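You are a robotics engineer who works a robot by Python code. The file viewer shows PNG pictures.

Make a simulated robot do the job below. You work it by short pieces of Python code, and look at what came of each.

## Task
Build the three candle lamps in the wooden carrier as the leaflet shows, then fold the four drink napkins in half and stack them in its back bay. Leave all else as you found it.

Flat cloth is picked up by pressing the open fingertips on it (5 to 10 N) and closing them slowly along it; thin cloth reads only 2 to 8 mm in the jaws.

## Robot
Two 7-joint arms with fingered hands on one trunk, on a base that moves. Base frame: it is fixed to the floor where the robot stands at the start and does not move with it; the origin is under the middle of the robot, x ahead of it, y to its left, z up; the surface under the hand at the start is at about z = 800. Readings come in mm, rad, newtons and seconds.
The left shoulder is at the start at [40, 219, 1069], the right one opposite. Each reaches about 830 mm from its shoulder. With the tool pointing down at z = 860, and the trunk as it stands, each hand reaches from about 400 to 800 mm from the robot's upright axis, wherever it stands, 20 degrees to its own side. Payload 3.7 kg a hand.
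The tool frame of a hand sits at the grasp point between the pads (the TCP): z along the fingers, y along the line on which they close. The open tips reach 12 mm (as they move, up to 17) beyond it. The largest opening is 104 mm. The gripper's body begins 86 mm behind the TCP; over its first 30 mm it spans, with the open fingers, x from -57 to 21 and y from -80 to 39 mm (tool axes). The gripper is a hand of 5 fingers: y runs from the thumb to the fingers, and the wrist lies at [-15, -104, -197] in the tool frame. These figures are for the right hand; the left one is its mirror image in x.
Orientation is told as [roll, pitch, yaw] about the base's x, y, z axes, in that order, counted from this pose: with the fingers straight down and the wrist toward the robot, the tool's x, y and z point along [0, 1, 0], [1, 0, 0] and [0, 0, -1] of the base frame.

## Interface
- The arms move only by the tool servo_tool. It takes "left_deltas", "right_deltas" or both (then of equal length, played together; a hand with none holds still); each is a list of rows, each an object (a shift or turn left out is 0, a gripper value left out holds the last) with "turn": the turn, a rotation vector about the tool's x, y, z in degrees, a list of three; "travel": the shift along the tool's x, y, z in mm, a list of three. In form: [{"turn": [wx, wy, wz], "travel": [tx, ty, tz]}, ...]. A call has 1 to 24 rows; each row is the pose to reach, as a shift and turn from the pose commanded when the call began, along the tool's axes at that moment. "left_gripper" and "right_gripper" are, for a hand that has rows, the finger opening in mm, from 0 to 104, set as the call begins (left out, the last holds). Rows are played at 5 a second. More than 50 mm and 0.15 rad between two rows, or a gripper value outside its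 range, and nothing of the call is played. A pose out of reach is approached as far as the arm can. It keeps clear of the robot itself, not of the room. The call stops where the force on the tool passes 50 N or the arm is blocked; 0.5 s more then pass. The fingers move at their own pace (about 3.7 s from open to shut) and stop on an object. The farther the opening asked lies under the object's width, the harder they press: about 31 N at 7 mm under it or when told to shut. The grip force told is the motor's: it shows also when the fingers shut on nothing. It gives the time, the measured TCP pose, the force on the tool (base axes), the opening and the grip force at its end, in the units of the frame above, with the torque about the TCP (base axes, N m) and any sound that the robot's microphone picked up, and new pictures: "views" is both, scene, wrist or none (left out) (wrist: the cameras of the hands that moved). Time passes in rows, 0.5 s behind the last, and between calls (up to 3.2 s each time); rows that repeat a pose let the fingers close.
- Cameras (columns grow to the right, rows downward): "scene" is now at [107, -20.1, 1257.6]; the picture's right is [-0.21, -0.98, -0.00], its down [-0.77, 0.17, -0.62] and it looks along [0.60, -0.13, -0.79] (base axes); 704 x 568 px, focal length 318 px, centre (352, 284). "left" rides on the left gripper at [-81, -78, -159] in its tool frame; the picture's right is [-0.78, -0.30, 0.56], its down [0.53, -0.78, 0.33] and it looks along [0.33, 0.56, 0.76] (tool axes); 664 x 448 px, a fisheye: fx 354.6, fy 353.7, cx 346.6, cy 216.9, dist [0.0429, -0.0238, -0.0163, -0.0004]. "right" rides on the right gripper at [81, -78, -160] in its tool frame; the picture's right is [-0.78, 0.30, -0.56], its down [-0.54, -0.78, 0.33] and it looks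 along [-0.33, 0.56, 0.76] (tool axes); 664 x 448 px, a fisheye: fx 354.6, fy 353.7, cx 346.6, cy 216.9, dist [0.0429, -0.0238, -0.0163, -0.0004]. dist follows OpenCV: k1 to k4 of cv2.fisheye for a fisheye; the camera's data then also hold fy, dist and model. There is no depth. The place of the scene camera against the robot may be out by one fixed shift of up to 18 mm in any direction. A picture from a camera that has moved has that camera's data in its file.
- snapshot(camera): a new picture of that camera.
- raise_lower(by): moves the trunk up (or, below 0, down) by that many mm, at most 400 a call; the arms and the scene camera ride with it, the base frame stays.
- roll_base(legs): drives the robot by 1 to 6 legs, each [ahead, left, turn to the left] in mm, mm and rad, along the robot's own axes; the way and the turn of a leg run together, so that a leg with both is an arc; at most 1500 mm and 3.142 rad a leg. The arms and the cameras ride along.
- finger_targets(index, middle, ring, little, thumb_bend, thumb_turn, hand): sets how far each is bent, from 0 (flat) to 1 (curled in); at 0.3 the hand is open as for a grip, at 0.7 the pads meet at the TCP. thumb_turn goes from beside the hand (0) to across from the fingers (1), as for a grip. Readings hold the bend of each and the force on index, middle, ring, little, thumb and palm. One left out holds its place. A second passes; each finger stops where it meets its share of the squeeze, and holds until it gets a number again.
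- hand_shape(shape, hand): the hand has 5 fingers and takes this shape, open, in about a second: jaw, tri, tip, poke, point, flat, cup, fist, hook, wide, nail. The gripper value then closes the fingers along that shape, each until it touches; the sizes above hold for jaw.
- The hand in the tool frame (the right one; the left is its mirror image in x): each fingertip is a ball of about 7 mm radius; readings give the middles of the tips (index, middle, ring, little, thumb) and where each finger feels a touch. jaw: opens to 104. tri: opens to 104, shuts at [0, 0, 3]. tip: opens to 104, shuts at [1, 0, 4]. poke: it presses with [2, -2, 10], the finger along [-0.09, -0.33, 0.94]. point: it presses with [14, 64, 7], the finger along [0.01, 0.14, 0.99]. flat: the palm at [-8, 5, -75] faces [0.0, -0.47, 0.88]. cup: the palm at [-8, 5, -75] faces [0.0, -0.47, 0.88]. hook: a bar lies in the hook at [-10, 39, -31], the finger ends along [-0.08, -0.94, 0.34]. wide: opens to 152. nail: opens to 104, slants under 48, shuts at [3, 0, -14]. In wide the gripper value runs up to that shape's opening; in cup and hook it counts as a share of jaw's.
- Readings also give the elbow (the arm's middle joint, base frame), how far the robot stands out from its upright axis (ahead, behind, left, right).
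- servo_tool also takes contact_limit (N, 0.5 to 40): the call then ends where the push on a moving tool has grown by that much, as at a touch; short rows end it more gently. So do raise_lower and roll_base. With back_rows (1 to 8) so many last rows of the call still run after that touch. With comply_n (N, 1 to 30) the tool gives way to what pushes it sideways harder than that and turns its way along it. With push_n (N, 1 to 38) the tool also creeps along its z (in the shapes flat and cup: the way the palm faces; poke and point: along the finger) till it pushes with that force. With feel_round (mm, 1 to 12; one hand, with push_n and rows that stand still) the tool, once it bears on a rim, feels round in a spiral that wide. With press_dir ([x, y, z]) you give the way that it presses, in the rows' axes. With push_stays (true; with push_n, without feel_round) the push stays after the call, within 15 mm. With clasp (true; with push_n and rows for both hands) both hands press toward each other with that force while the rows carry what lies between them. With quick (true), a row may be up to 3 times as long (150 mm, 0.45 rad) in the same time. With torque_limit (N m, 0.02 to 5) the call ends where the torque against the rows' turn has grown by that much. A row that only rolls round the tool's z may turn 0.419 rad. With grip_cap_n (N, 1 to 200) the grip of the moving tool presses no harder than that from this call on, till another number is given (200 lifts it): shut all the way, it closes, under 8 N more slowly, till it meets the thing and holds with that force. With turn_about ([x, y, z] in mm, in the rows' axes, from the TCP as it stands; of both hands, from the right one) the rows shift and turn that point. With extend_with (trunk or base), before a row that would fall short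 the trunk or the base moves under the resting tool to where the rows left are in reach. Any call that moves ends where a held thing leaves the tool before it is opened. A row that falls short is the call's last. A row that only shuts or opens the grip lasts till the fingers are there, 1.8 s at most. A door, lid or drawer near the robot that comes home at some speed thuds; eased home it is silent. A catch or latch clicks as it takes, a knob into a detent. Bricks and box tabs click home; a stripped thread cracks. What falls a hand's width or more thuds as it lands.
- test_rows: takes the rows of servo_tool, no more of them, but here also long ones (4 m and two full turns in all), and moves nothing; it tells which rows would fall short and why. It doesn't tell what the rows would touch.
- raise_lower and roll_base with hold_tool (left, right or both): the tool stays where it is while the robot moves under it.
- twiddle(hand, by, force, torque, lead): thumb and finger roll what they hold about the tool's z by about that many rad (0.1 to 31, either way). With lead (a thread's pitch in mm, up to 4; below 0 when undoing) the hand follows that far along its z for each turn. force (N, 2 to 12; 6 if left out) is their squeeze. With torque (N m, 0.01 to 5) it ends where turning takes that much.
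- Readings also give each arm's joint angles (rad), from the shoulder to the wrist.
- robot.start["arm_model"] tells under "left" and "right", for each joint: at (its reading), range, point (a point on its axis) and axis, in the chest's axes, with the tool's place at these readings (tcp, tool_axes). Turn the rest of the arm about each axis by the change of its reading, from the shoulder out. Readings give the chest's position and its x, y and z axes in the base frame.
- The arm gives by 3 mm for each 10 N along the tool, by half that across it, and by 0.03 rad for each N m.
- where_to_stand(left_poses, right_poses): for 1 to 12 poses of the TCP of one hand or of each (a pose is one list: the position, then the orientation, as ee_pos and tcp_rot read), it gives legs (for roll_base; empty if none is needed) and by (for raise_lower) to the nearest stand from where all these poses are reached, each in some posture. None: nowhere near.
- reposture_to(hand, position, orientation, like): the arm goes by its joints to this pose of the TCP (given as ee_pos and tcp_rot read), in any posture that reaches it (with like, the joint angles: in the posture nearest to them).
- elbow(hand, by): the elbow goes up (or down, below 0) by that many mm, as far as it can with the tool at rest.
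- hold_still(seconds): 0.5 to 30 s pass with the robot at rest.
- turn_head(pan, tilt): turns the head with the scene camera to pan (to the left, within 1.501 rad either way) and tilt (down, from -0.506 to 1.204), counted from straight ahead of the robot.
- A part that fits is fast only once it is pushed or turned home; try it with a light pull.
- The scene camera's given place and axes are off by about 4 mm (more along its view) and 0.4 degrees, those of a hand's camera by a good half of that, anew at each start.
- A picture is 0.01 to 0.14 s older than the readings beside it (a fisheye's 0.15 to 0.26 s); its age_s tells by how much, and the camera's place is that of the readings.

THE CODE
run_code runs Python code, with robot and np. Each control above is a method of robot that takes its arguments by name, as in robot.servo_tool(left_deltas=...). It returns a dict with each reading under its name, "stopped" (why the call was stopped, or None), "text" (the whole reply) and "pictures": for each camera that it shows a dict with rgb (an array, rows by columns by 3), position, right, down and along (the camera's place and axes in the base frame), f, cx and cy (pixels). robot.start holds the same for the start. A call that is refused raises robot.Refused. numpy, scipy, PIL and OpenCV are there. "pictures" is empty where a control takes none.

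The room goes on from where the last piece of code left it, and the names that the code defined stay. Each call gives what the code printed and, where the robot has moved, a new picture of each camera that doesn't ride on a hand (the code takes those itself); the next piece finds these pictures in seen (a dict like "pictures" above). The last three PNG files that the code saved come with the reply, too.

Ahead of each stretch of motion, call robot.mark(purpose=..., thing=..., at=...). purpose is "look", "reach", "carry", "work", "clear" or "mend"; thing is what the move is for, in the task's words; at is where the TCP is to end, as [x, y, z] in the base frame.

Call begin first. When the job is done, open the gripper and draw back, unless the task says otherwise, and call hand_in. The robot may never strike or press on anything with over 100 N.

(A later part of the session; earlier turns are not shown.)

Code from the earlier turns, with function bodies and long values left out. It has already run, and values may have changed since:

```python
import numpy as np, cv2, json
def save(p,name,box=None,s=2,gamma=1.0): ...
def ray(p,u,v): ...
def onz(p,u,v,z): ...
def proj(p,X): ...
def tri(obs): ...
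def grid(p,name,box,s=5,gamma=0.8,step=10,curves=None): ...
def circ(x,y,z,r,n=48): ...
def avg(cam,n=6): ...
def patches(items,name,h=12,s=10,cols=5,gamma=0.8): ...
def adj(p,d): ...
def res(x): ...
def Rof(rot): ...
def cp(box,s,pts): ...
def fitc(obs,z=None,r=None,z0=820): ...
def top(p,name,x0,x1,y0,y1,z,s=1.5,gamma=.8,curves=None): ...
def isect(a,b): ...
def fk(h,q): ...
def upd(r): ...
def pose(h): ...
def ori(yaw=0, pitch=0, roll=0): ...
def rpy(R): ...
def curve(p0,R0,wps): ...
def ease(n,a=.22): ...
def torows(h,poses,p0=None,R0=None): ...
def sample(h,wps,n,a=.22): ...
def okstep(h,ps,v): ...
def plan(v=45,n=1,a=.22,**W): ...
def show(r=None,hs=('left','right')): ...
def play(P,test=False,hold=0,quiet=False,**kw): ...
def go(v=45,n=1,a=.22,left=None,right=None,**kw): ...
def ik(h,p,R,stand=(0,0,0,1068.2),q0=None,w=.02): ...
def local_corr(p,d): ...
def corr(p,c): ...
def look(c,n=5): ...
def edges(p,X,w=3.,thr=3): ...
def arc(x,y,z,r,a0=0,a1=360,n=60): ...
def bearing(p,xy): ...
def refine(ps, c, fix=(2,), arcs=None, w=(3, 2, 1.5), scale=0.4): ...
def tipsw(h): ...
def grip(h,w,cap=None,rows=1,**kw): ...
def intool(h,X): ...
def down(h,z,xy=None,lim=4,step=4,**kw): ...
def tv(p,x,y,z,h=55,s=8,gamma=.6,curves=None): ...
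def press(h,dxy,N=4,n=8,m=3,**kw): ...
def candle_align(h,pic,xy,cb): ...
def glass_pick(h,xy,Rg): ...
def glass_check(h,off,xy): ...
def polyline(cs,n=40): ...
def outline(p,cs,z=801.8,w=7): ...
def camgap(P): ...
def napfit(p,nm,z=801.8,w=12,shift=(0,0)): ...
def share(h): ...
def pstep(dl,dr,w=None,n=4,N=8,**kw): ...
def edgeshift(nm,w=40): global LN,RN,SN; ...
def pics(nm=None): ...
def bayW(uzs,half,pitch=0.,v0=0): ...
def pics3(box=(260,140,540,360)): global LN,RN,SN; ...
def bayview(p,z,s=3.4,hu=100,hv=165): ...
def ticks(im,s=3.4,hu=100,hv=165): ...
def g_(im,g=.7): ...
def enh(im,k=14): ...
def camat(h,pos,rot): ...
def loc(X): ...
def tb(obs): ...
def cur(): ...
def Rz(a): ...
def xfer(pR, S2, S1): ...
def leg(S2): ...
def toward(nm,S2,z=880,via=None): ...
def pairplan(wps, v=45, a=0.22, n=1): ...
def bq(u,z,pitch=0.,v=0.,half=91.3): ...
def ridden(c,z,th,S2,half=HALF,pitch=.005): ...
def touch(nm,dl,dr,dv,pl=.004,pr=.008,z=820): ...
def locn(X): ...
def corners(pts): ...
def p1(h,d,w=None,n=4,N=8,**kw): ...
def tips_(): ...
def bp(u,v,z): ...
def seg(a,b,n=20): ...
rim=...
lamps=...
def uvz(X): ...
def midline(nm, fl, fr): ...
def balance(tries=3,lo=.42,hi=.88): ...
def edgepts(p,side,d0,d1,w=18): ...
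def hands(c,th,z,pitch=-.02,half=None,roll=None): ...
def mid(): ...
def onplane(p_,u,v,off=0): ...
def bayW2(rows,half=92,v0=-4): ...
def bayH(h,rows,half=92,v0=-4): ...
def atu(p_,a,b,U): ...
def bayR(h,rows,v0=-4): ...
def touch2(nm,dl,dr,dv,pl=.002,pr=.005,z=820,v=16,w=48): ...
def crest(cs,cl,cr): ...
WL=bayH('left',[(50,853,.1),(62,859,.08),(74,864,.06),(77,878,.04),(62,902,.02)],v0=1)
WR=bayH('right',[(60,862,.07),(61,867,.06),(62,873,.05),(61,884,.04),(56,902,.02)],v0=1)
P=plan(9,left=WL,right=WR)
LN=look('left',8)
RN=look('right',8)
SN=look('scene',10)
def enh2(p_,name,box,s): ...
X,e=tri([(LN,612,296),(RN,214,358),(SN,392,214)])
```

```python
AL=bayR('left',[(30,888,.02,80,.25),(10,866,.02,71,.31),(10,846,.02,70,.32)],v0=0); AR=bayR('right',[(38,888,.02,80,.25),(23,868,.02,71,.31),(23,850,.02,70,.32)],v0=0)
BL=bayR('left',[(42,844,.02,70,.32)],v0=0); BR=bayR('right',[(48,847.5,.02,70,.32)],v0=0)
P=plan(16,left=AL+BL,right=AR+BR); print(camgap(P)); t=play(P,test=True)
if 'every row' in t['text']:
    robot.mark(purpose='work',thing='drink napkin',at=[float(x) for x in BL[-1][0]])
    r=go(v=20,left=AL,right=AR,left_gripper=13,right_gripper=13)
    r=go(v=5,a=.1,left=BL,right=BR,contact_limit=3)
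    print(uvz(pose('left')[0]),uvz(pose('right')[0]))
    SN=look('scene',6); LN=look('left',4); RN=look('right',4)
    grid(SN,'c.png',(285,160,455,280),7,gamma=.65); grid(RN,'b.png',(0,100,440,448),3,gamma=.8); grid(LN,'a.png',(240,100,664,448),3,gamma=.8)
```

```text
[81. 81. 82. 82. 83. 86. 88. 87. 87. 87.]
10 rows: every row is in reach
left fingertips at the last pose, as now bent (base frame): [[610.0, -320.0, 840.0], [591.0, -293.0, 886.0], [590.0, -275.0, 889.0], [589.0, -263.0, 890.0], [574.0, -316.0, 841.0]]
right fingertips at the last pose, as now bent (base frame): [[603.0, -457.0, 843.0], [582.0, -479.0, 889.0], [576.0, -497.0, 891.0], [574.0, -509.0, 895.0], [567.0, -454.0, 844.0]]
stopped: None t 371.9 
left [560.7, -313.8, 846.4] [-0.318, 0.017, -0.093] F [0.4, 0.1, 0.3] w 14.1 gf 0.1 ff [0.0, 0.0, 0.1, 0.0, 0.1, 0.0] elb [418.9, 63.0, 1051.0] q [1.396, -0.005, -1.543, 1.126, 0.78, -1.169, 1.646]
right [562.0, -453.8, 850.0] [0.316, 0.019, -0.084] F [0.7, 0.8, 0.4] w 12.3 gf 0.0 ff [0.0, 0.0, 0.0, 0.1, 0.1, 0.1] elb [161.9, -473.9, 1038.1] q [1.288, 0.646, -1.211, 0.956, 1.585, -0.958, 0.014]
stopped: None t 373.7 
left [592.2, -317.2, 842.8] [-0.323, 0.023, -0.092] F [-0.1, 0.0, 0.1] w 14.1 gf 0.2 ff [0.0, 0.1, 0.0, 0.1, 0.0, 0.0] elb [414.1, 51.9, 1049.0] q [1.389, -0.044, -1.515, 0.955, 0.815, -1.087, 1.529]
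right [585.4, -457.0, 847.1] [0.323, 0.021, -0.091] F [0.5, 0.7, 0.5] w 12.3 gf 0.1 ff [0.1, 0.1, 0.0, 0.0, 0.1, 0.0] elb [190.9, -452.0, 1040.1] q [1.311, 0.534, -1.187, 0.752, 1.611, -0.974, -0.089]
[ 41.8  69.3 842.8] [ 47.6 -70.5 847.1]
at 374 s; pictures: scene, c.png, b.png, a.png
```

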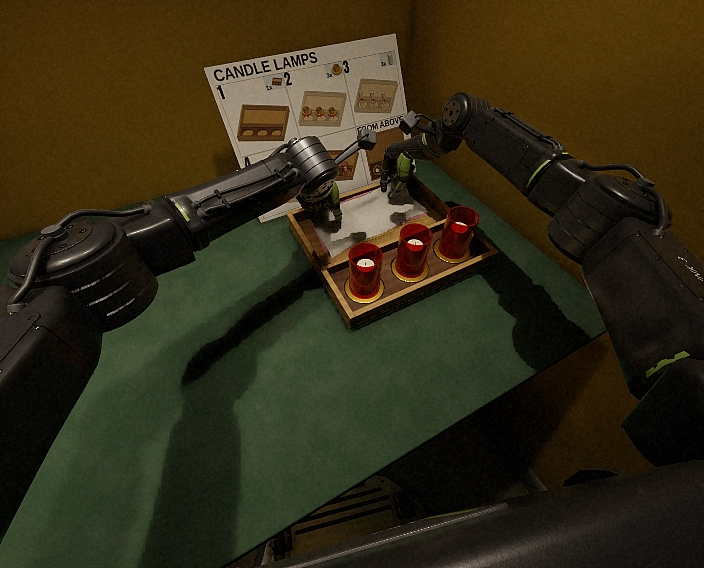

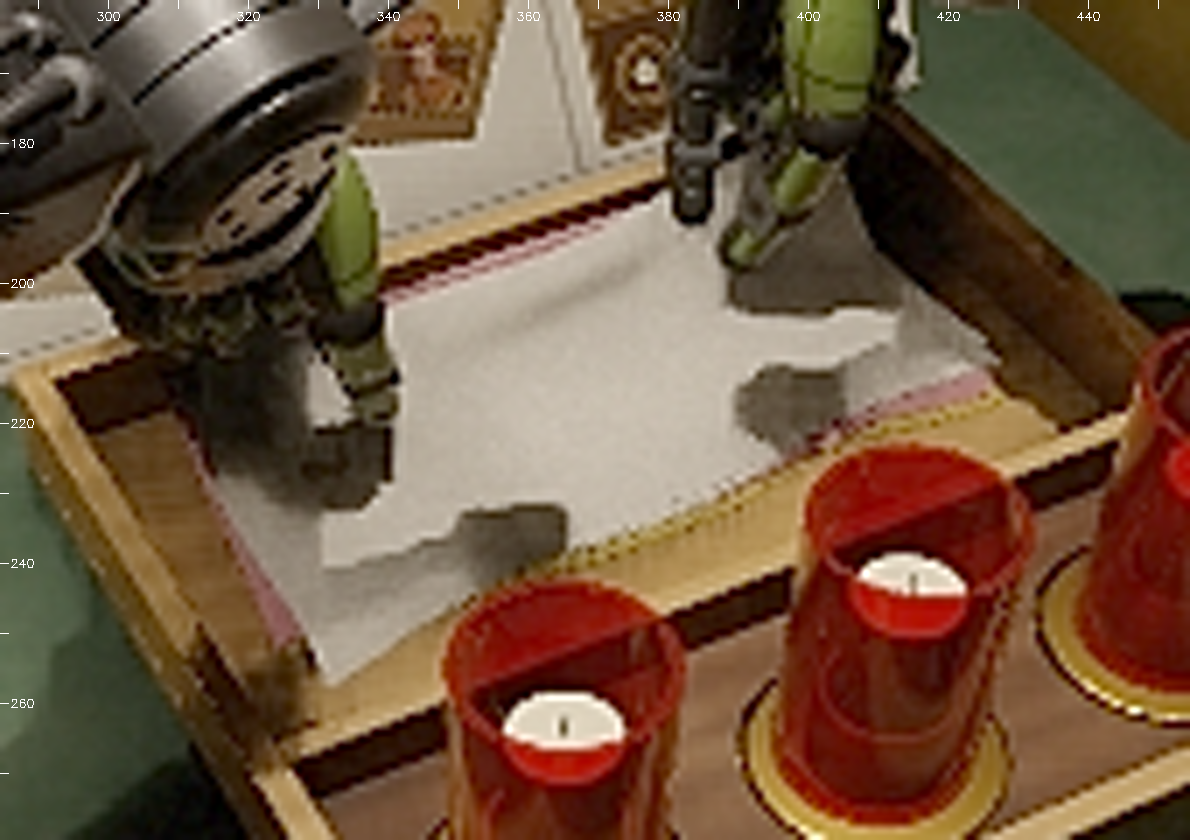

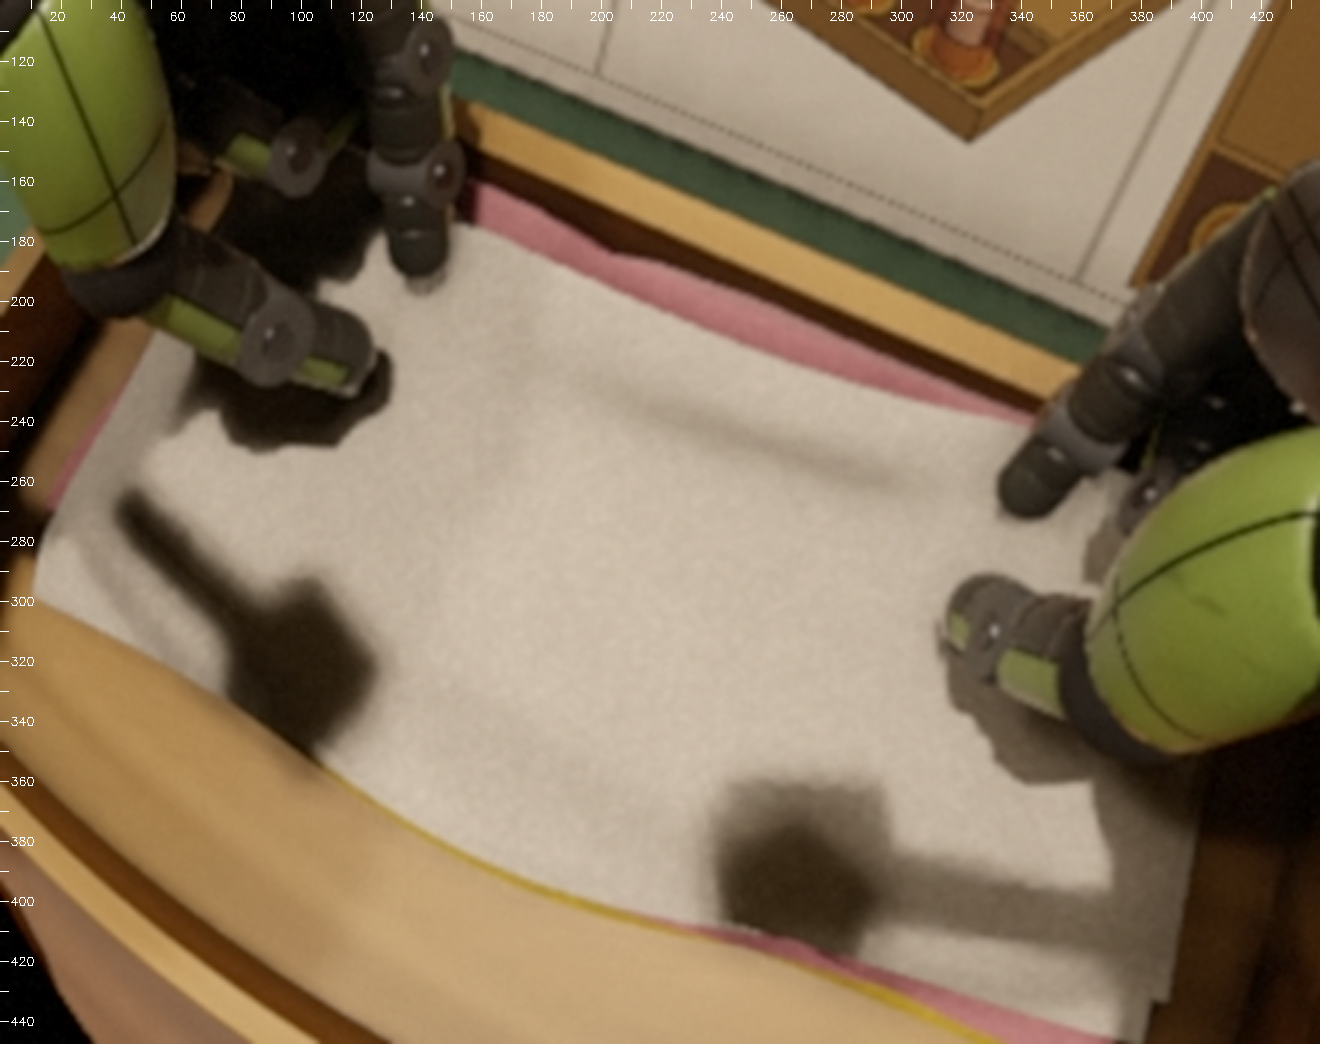

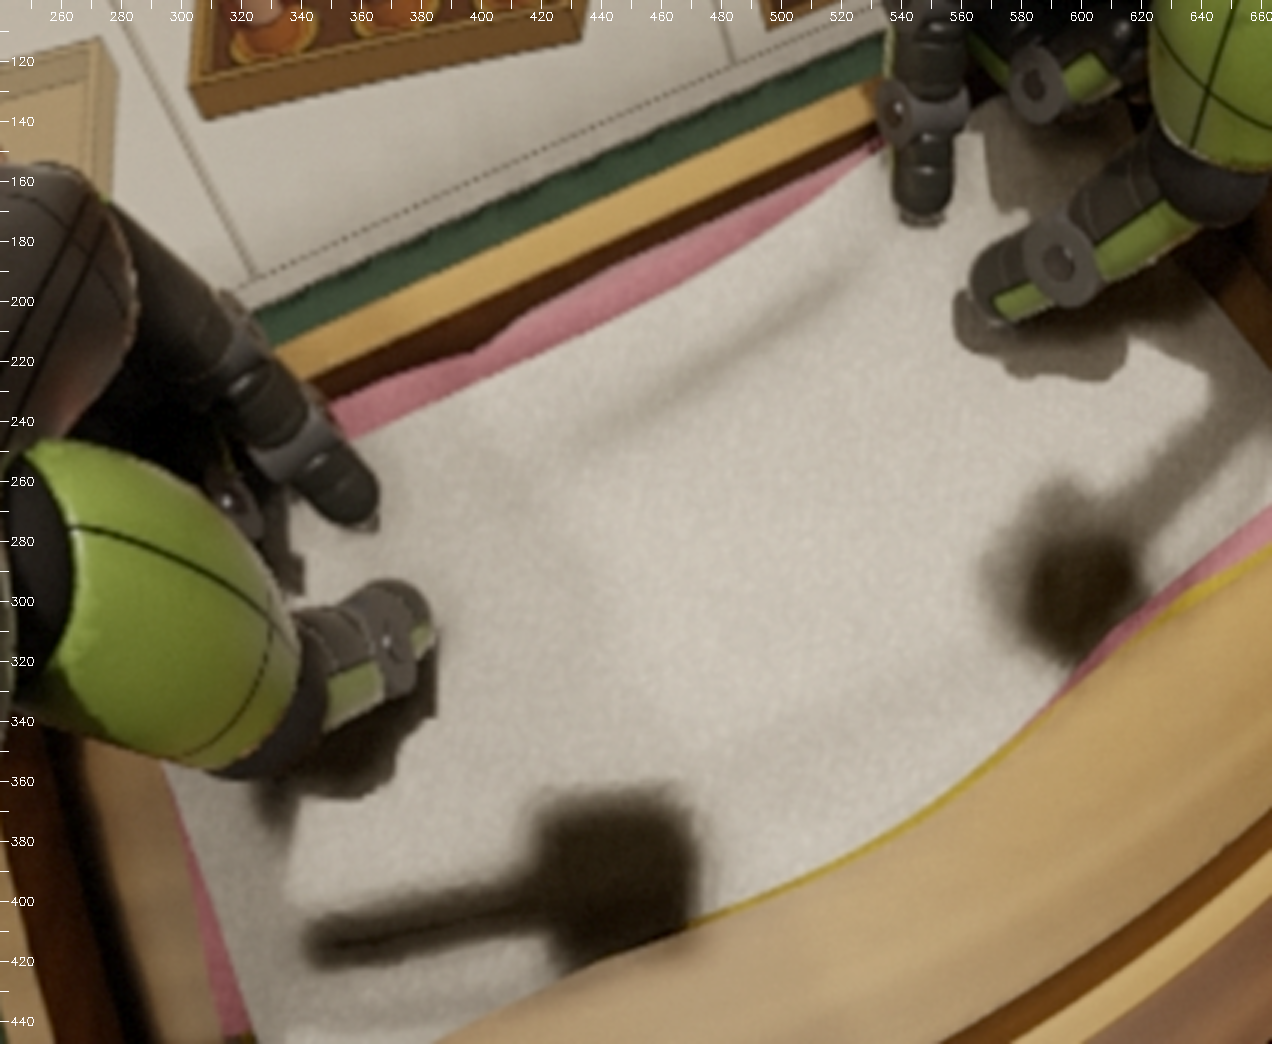

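```python
for nm,p_,u,v,z in[('bot FR',RN,389,433,820),('top front',RN,372,446,822),('top FR',SN,428,211.5,822),('top FL',SN,331.5,257.5,817),('top FL',RN,10,299,817),('front',RN,100,350,820),('front',RN,180,397,821),('front',RN,270,414,822),('pink',RN,300,432,819),('yellow',RN,300,437,816),
   ('fold',RN,160,176,840),('fold',RN,240,212,842),('fold',RN,330,240,845),('fold',LN,360,245,840),('fold',LN,530,155,845)]:
    print(nm,uvz(onz(p_,u,v,z)))
grid(RN,'b.png',(300,340,440,448),7,gamma=.6); grid(SN,'c.png',(385,180,445,230),16,gamma=.65)
```

```text
bot FR [ -19.7 -130.8  820. ]
top front [ -29.9 -122.3  822. ]
top FR [ -33.  -128.6  822. ]
top FL [-55.  120.7 817. ]
top FL [-50.3 117.9 817. ]
front [-40.7  39.6 820. ]
front [-41.7 -13.7 821. ]
front [-30.3 -61.8 822. ]
pink [-34.3 -81.  819. ]
yellow [-37.2 -82.5 816. ]
fold [ 65.8  55.  840. ]
fold [ 65.3  -1.7 842. ]
fold [ 70.6 -56.  845. ]
fold [ 63.5  59.8 840. ]
fold [ 69.2 -57.  845. ]
at 374 s; pictures: b.png, c.png
```

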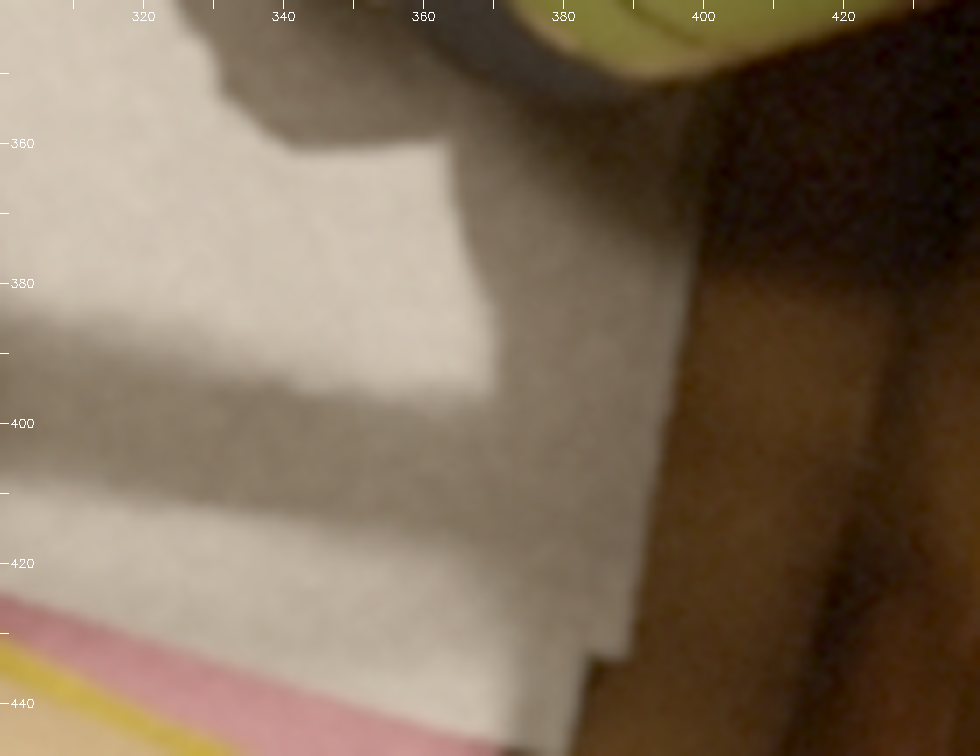

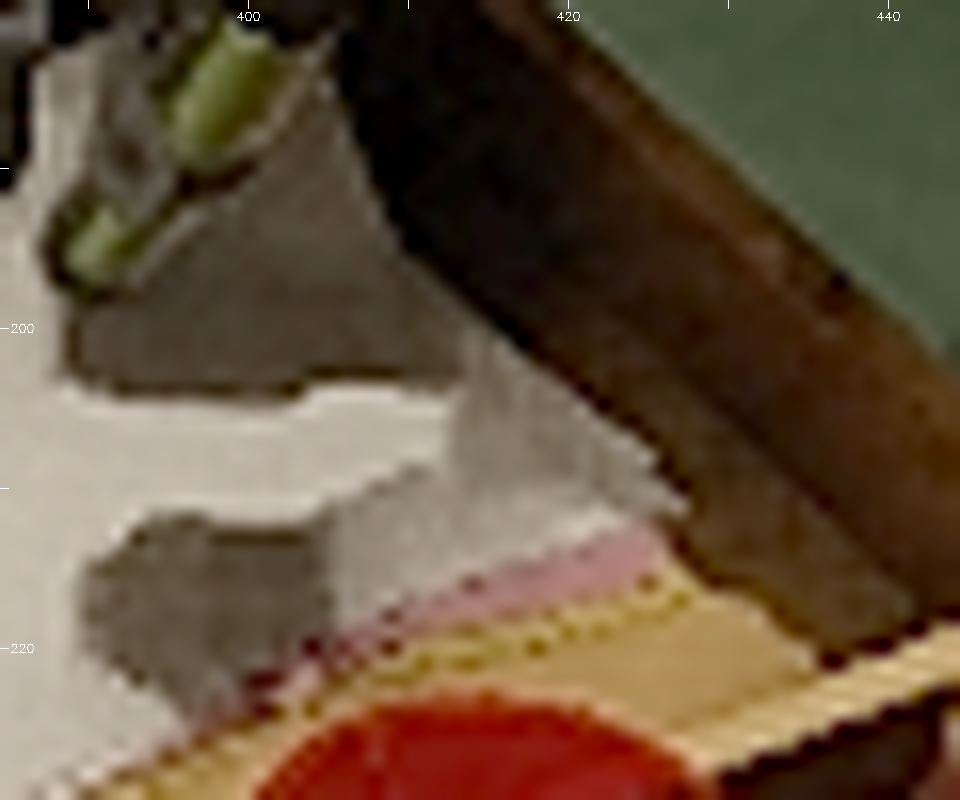

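```python
CL=bayR('left',[(41.5,828,.02,69.5,.32)],v0=0); CR=bayR('right',[(43.5,830,.0,70.5,.32)],v0=0)
robot.mark(purpose='work',thing='drink napkin',at=[float(x) for x in CL[-1][0][:2]]+[832.])
r=go(v=4,a=.05,left=CL,right=CR,contact_limit=3)
print(uvz(pose('left')[0]),uvz(pose('right')[0]))
UL=bayR('left',[(41,852,.02,71,.32),(38,885,.02,82,.26),(30,925,.02,98,.18)],v0=0); UR=bayR('right',[(43,852,.01,71,.32),(40,885,.02,82,.26),(30,925,.02,94,.18)],v0=0)
robot.mark(purpose='clear',thing='drink napkin',at=[float(x) for x in UL[-1][0]])
r=go(v=22,left=UL,right=UR)
SN=look('scene',8); LN=look('left',4); RN=look('right',4)
grid(SN,'c.png',(280,160,510,335),5,gamma=.65); grid(RN,'b.png',(0,60,440,448),3,gamma=.75); grid(LN,'a.png',(240,60,664,448),3,gamma=.75)
```

```text
stopped: stopped in row 5 (right hand): the force on the tool changed by as much as was asked; the commanded pose now lies on the row's line, as far along as the tool got t 375.6 
left [592.4, -316.4, 830.8] [-0.323, 0.021, -0.082] F [0.4, 0.1, 0.2] w 10.8 gf 8.8 ff [0.0, 0.0, 0.0, 0.0, 0.1, 0.0] elb [411.8, 50.9, 1047.1] q [1.384, -0.049, -1.553, 0.941, 0.817, -1.063, 1.557]
right [581.9, -456.3, 833.1] [0.324, 0.0, -0.091] F [0.9, 0.6, 1.7] w 13.4 gf 0.0 ff [0.0, 0.1, 0.1, 0.1, 0.0, 0.1] elb [182.9, -456.0, 1030.0] q [1.271, 0.557, -1.176, 0.794, 1.604, -0.93, -0.091]
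[ 42.   70.2 830.8] [ 44.1 -70.1 833.1]
stopped: None t 377.8 
left [582.8, -288.4, 925.1] [-0.183, 0.021, -0.091] F [0.4, 0.0, 0.3] w 11.4 gf 0.1 ff [0.1, 0.0, 0.0, 0.1, 0.0, 0.0] elb [423.0, 61.0, 1105.0] q [1.567, -0.009, -1.504, 1.07, 0.951, -1.335, 1.456]
right [565.6, -478.7, 924.6] [0.174, 0.022, -0.094] F [0.4, 0.8, 0.4] w 11.4 gf 0.1 ff [0.0, 0.1, 0.1, 0.0, 0.0, 0.0] elb [170.8, -476.0, 1081.0] q [1.457, 0.642, -1.246, 0.958, 1.485, -1.093, 0.061]
at 378 s; pictures: scene, c.png, b.png, a.png
```

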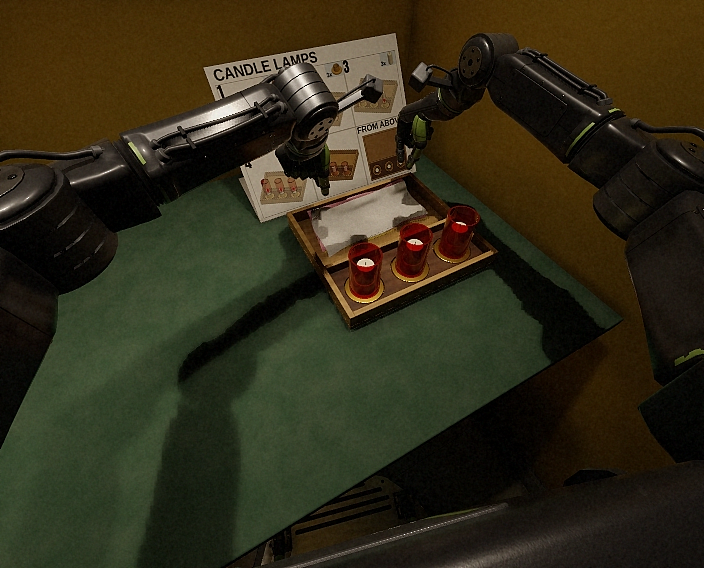

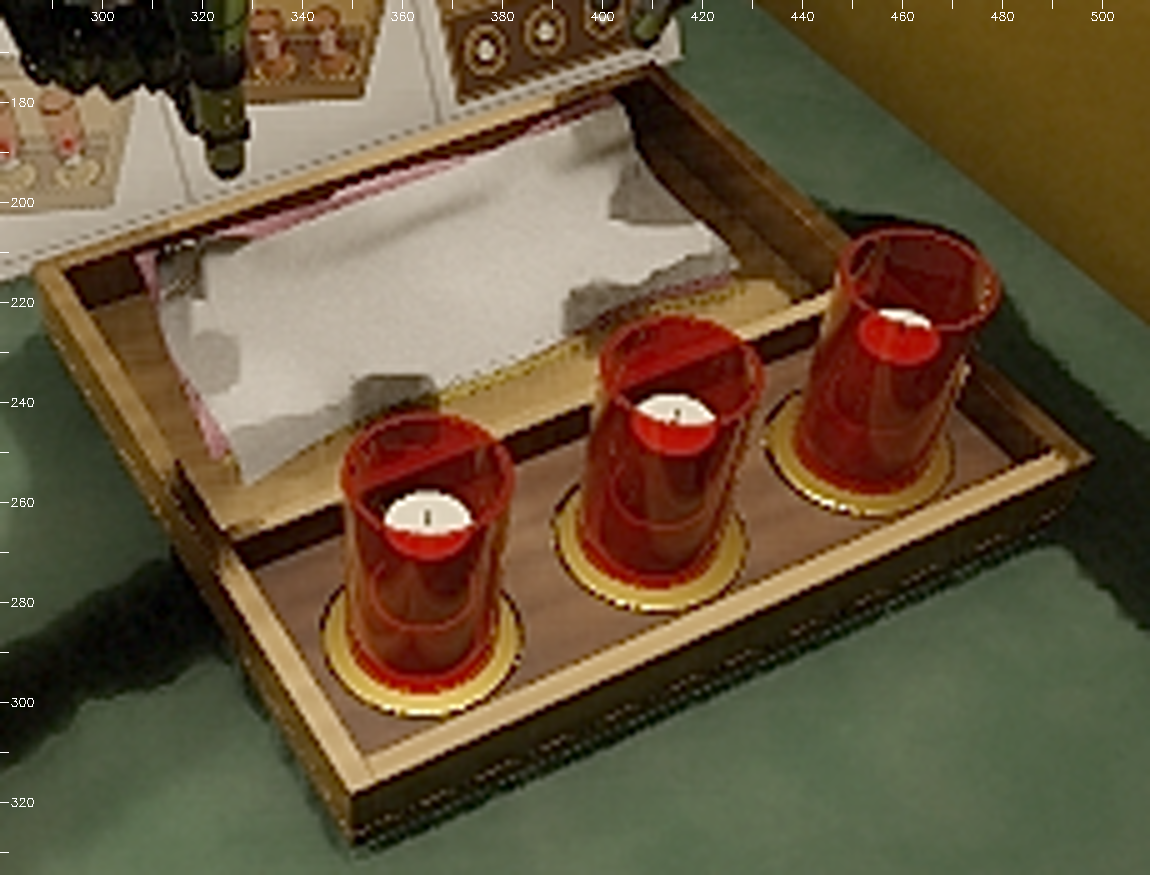

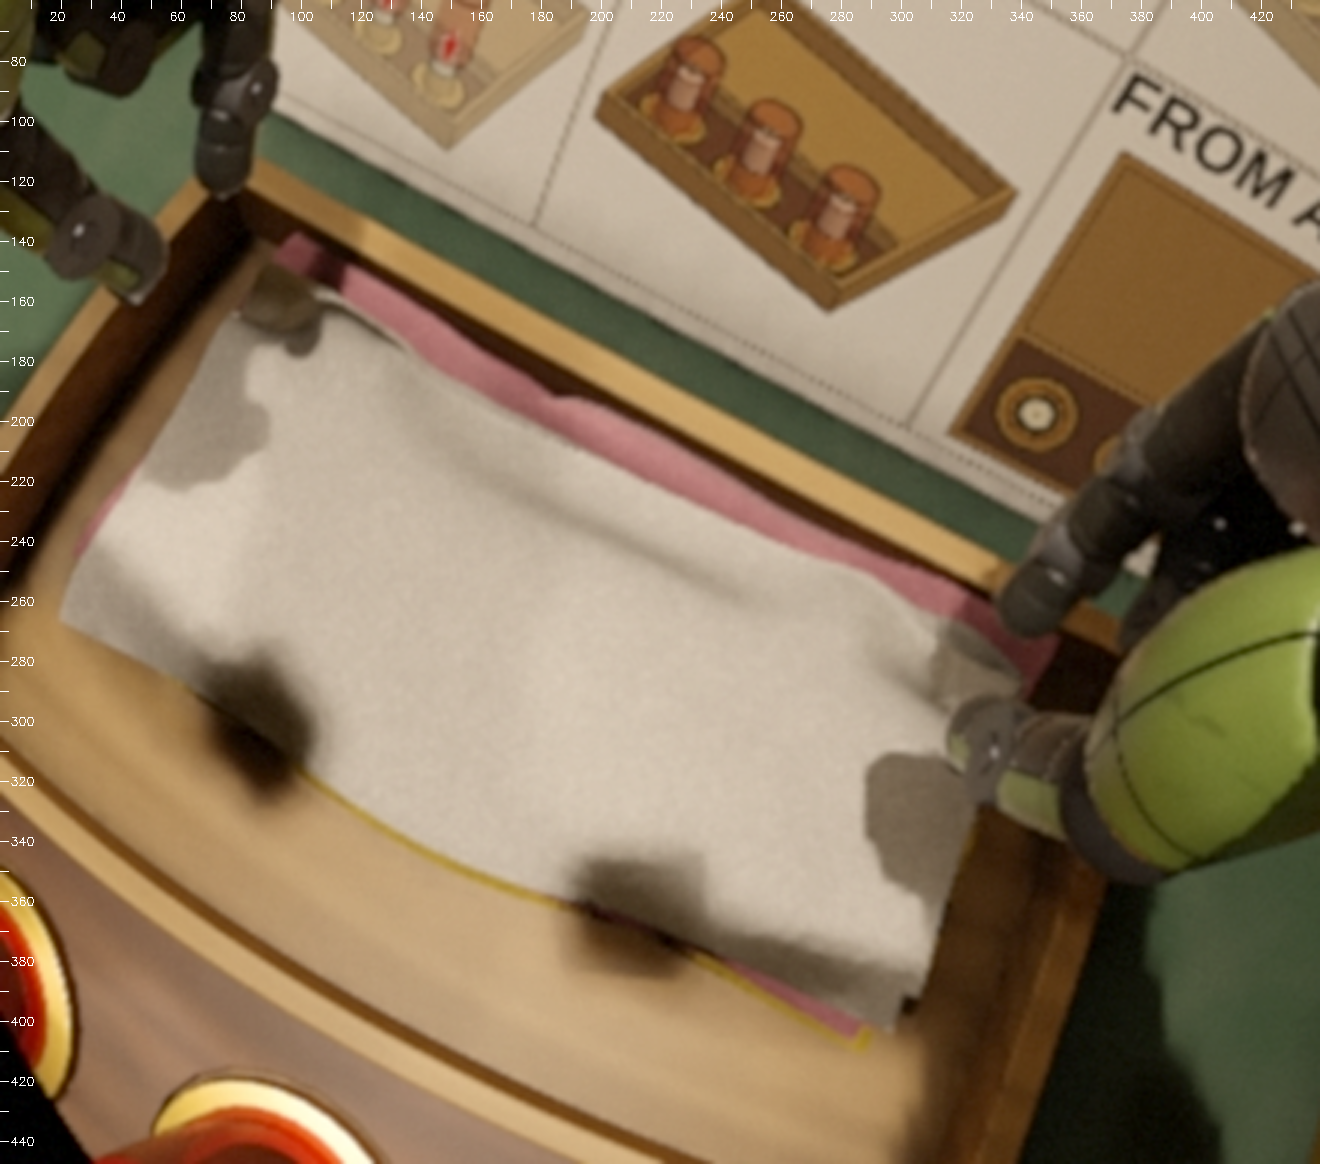

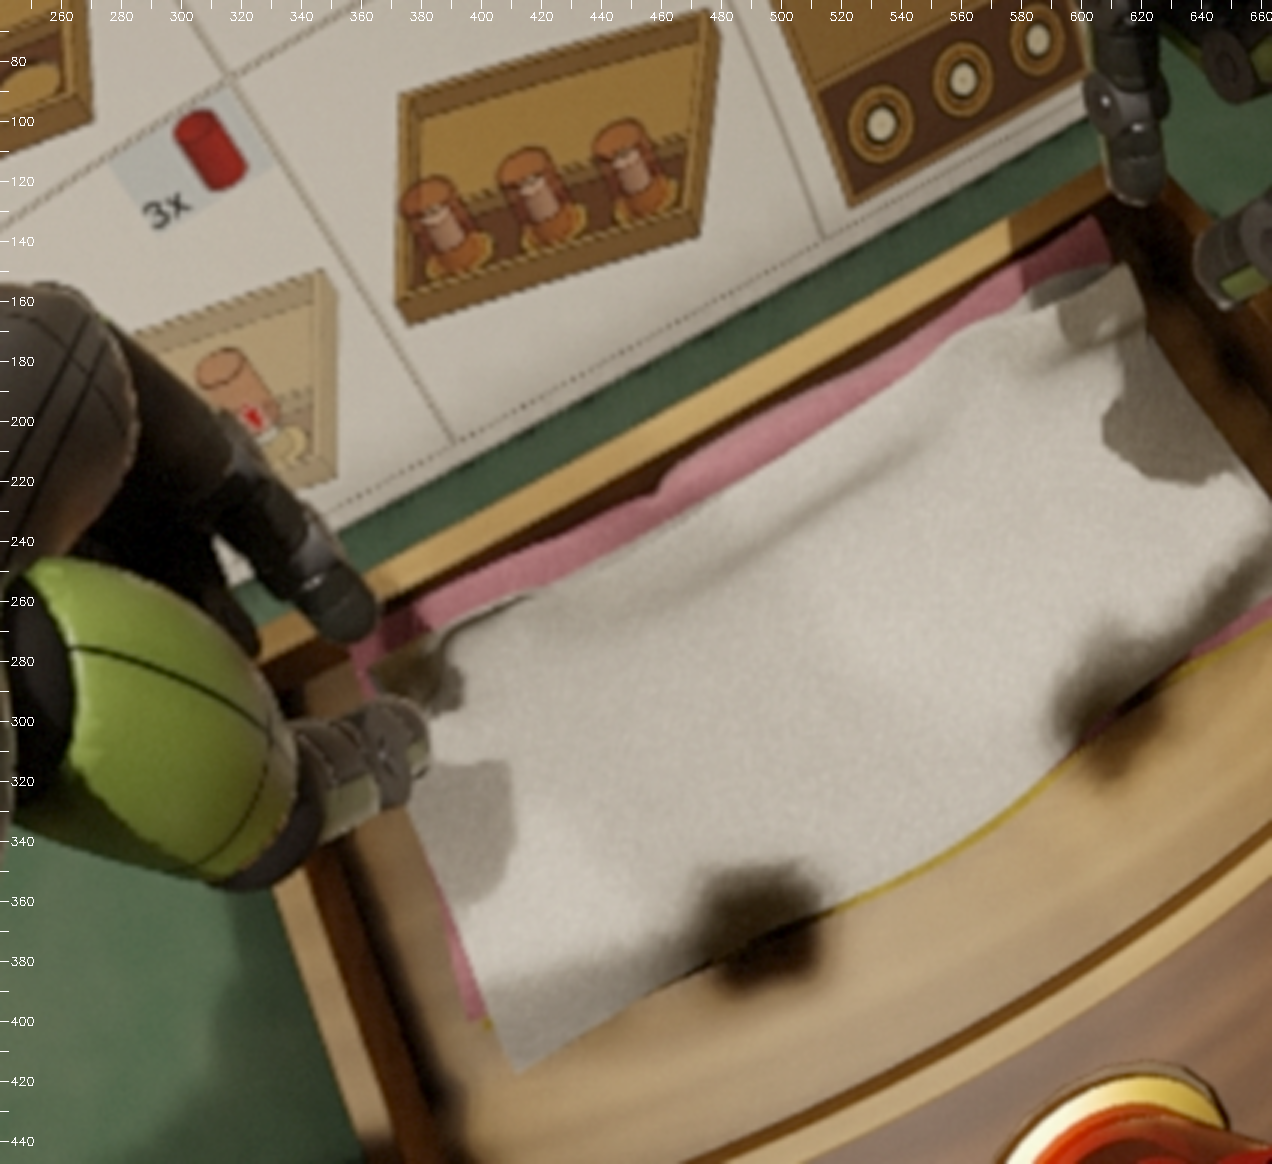

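```python
P=pairplan([bq(18,968,0,70,100),(520,-150,1000,-.22,0,110),(470,-30,1005,-.35,0,120)],v=42)
print(camgap(P)); t=play(P,test=True)
if 'every row' in t['text']:
    robot.mark(purpose='clear',thing='wooden carrier',at=[float(x) for x in P['left'][-1][0]])
    r=play(P,left_gripper=75,right_gripper=75)
SN=look('scene',10); RN=look('right',4); LN=look('left',4)
grid(SN,'c.png',(270,150,520,340),5,gamma=.65,curves=lamps+rim); grid(LN,'a.png',(0,0,664,448),2,gamma=.65)
```

```text
[ 90.  93.  97. 101. 106. 110. 115. 120. 125. 131. 135. 138.]
12 rows: every row is in reach
left fingertips at the last pose, as now bent (base frame): [[525.0, 78.0, 1001.0], [514.0, 101.0, 1050.0], [517.0, 118.0, 1055.0], [520.0, 130.0, 1060.0], [498.0, 88.0, 1002.0]]
right fingertips at the last pose, as now bent (base frame): [[441.0, -147.0, 1000.0], [419.0, -158.0, 1050.0], [409.0, -173.0, 1056.0], [404.0, -185.0, 1059.0], [415.0, -138.0, 1002.0]]
stopped: None t 381.3 
left [511.5, 83.6, 1005.0] [-0.175, -0.005, -0.351] F [0.4, -0.3, 0.0] w 77.2 gf 0.1 ff [0.1, 0.1, 0.0, 0.0, 0.1, 0.0] elb [339.0, 433.1, 1116.0] q [1.609, 1.278, -1.264, 2.215, 1.342, -1.333, 1.021]
right [428.1, -142.8, 1005.2] [0.182, -0.003, -0.346] F [0.1, 0.1, 0.4] w 76.1 gf 0.0 ff [0.0, 0.1, 0.0, 0.0, 0.1, 0.0] elb [221.1, -428.0, 1136.2] q [1.658, 0.424, -1.337, 2.072, 1.107, -1.641, 1.641]
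at 381 s; pictures: scene, c.png, a.png
```

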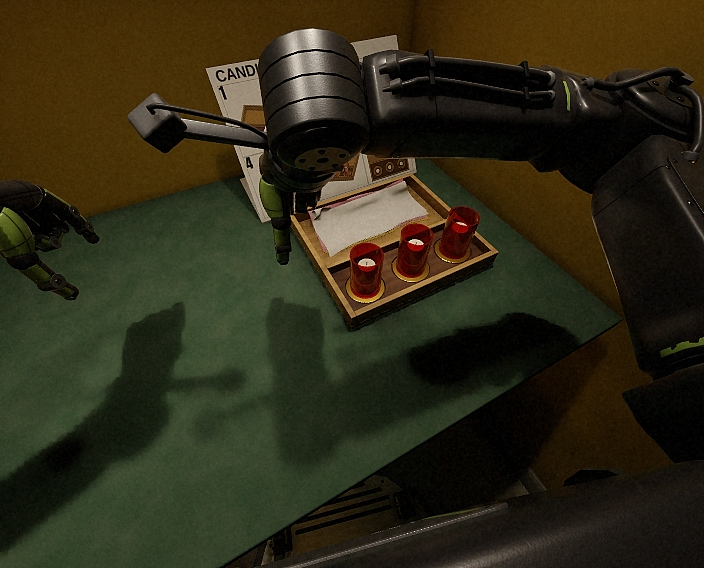

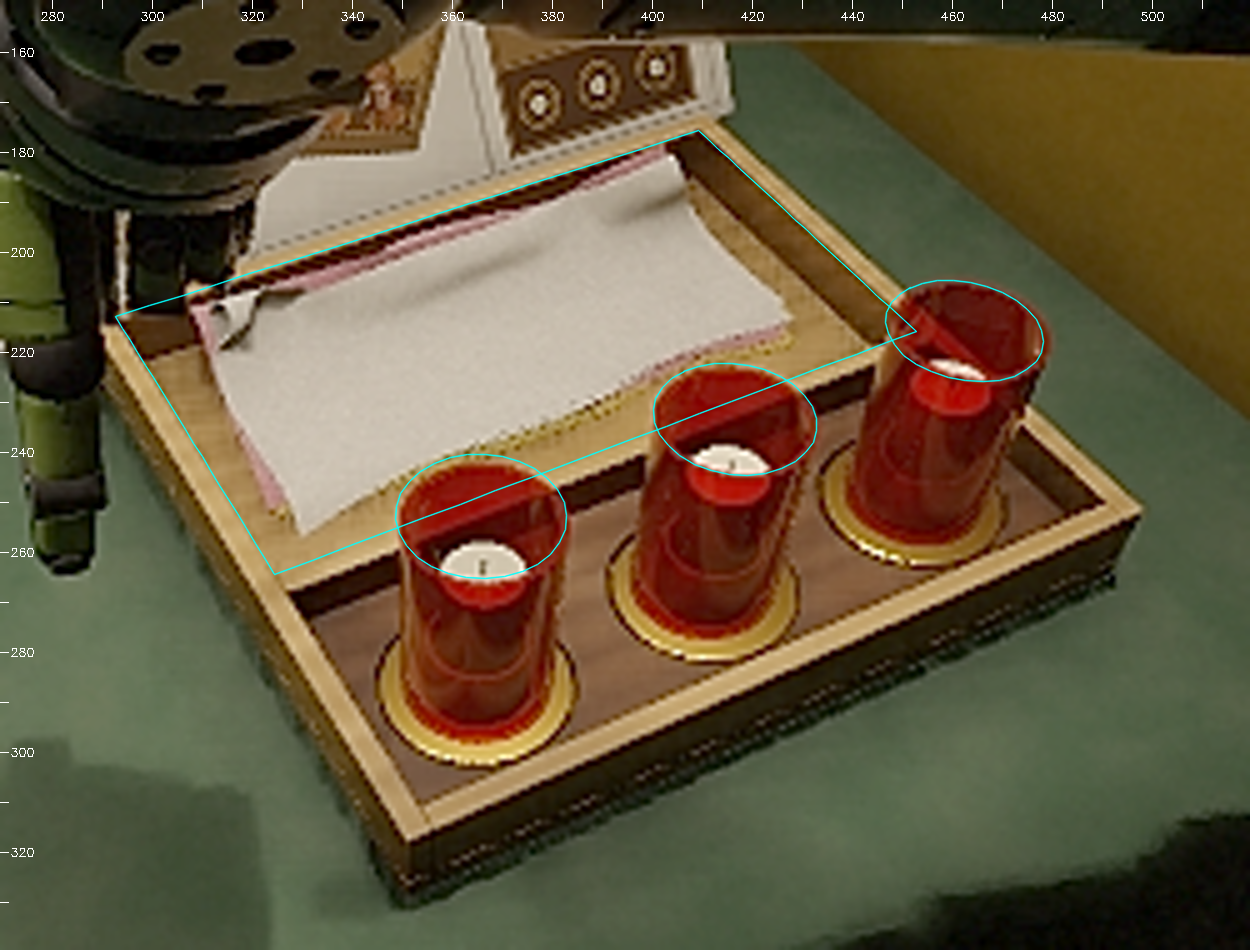

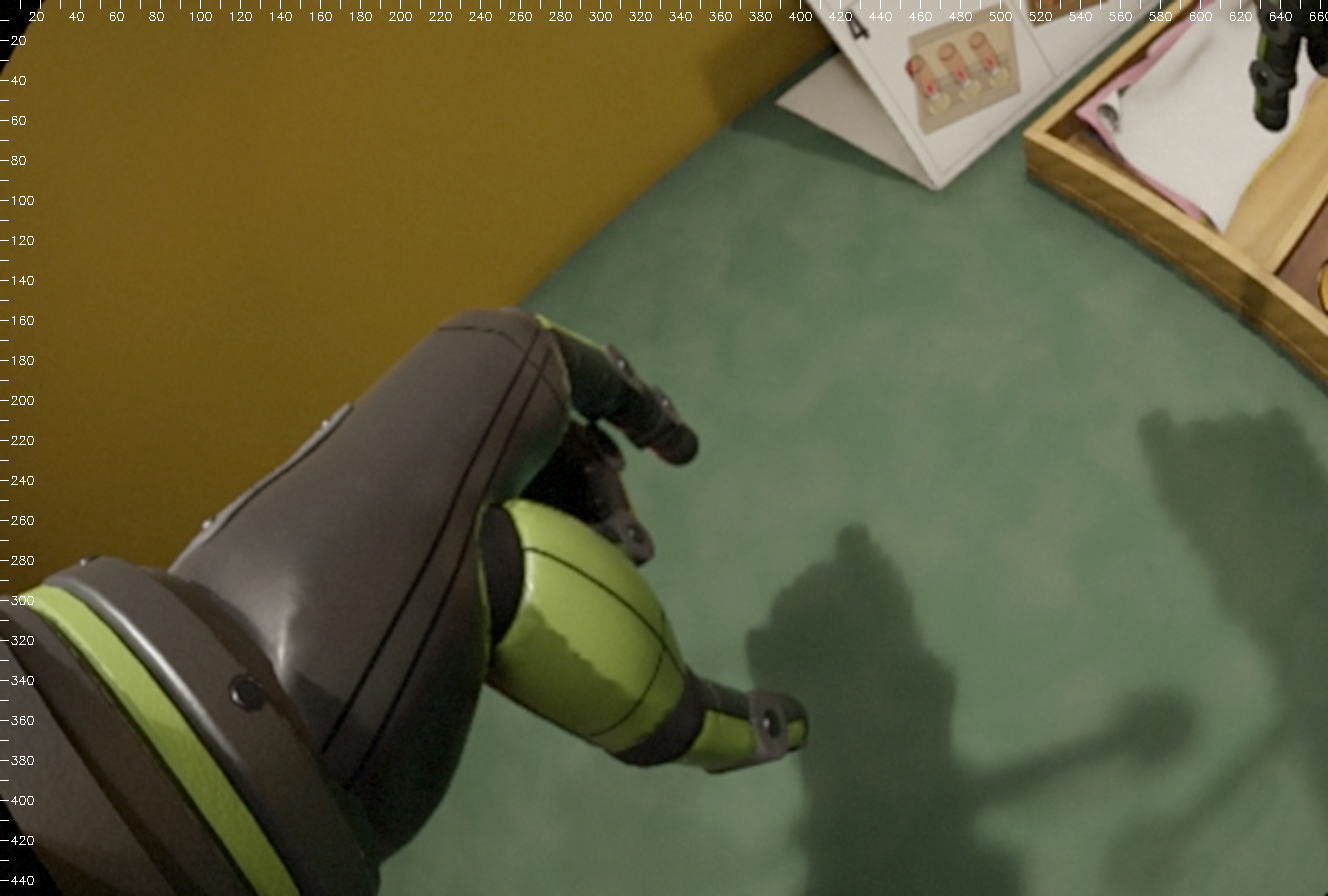

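```python
LN=look('left',10); SN=look('scene',12)
grid(LN,'a.png',(520,0,664,135),7,gamma=.85); grid(SN,'c.png',(300,195,350,235),20,gamma=.8)
for nm,p_,u,v,z in[('FL',SN,329.5,256.5,818),('FR',SN,428,213,822),('BL',SN,311.5,210.5,842),('BR',SN,404.5,180.5,845),('mid front',SN,375,236,821),('mid fold',SN,360,196.5,843)]: print(nm,uvz(onz(p_,u,v,z)))
```

```text
FL [-51.1 125.4 818. ]
FR [ -35.9 -125.2  822. ]
BL [ 69.2 111.2 842. ]
BR [  65.4 -125.2  845. ]
mid front [-44.5  16.7 821. ]
mid fold [ 62.6  -4.5 843. ]
at 381 s; pictures: a.png, c.png
```

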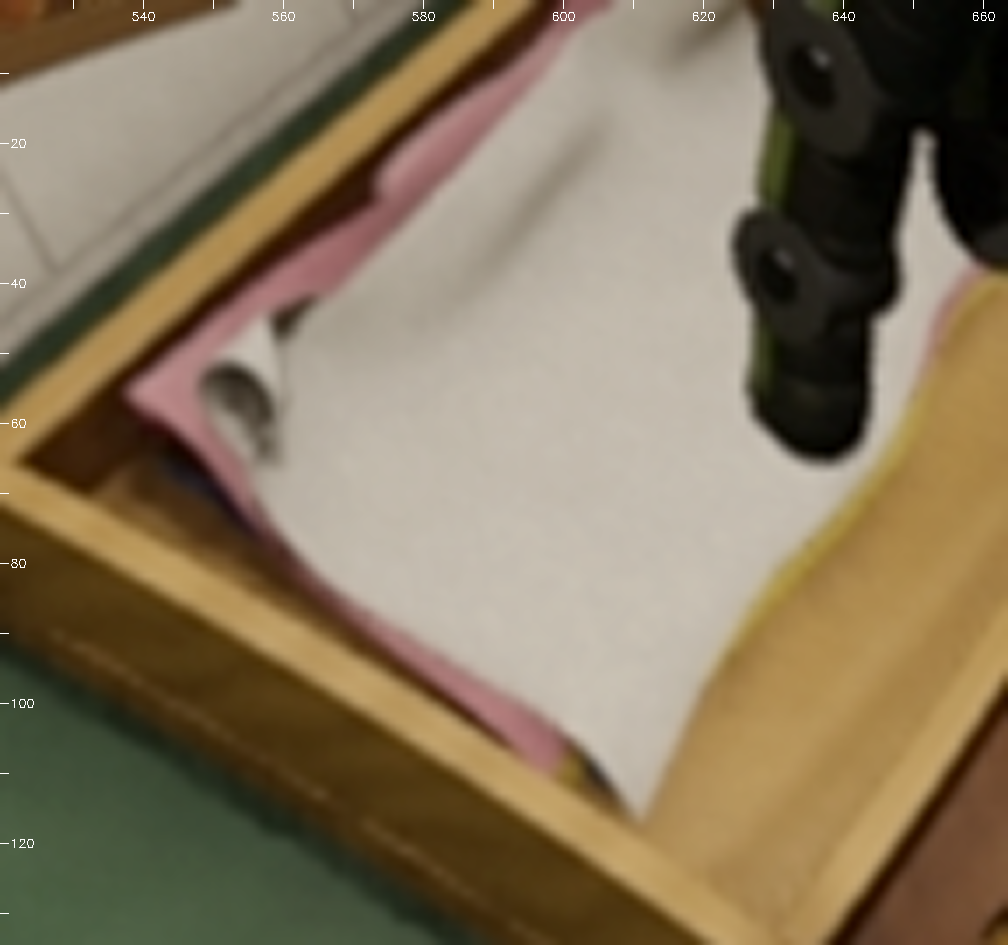

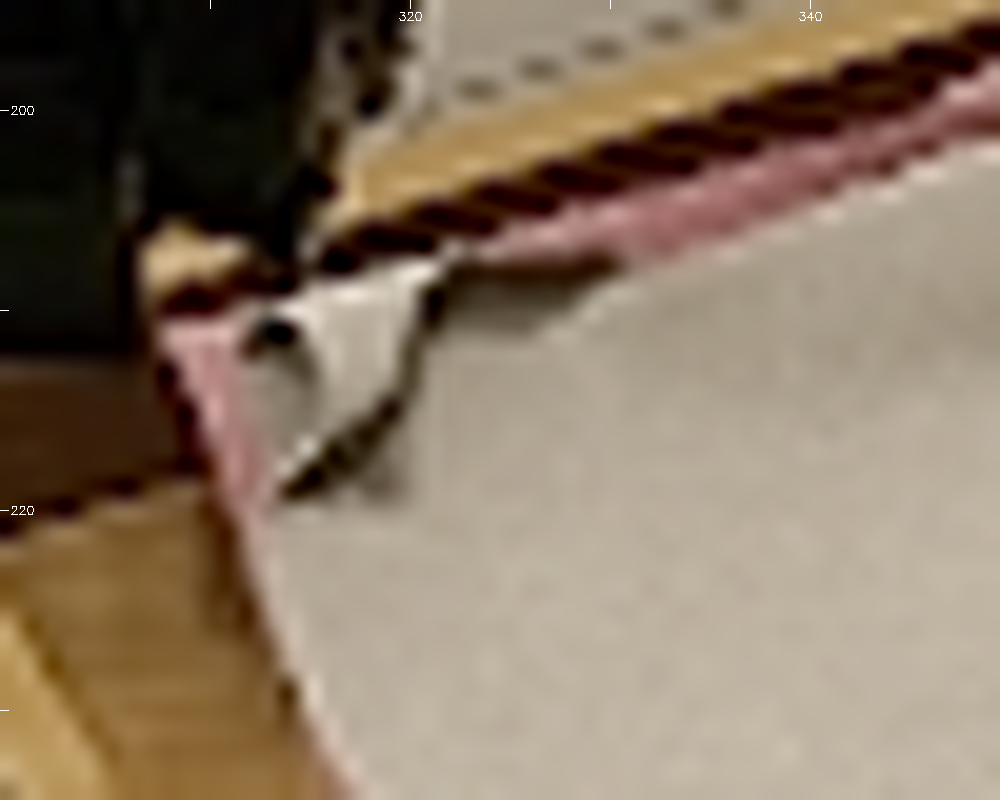

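Request:
hand_in()

```text
Handed in.
```

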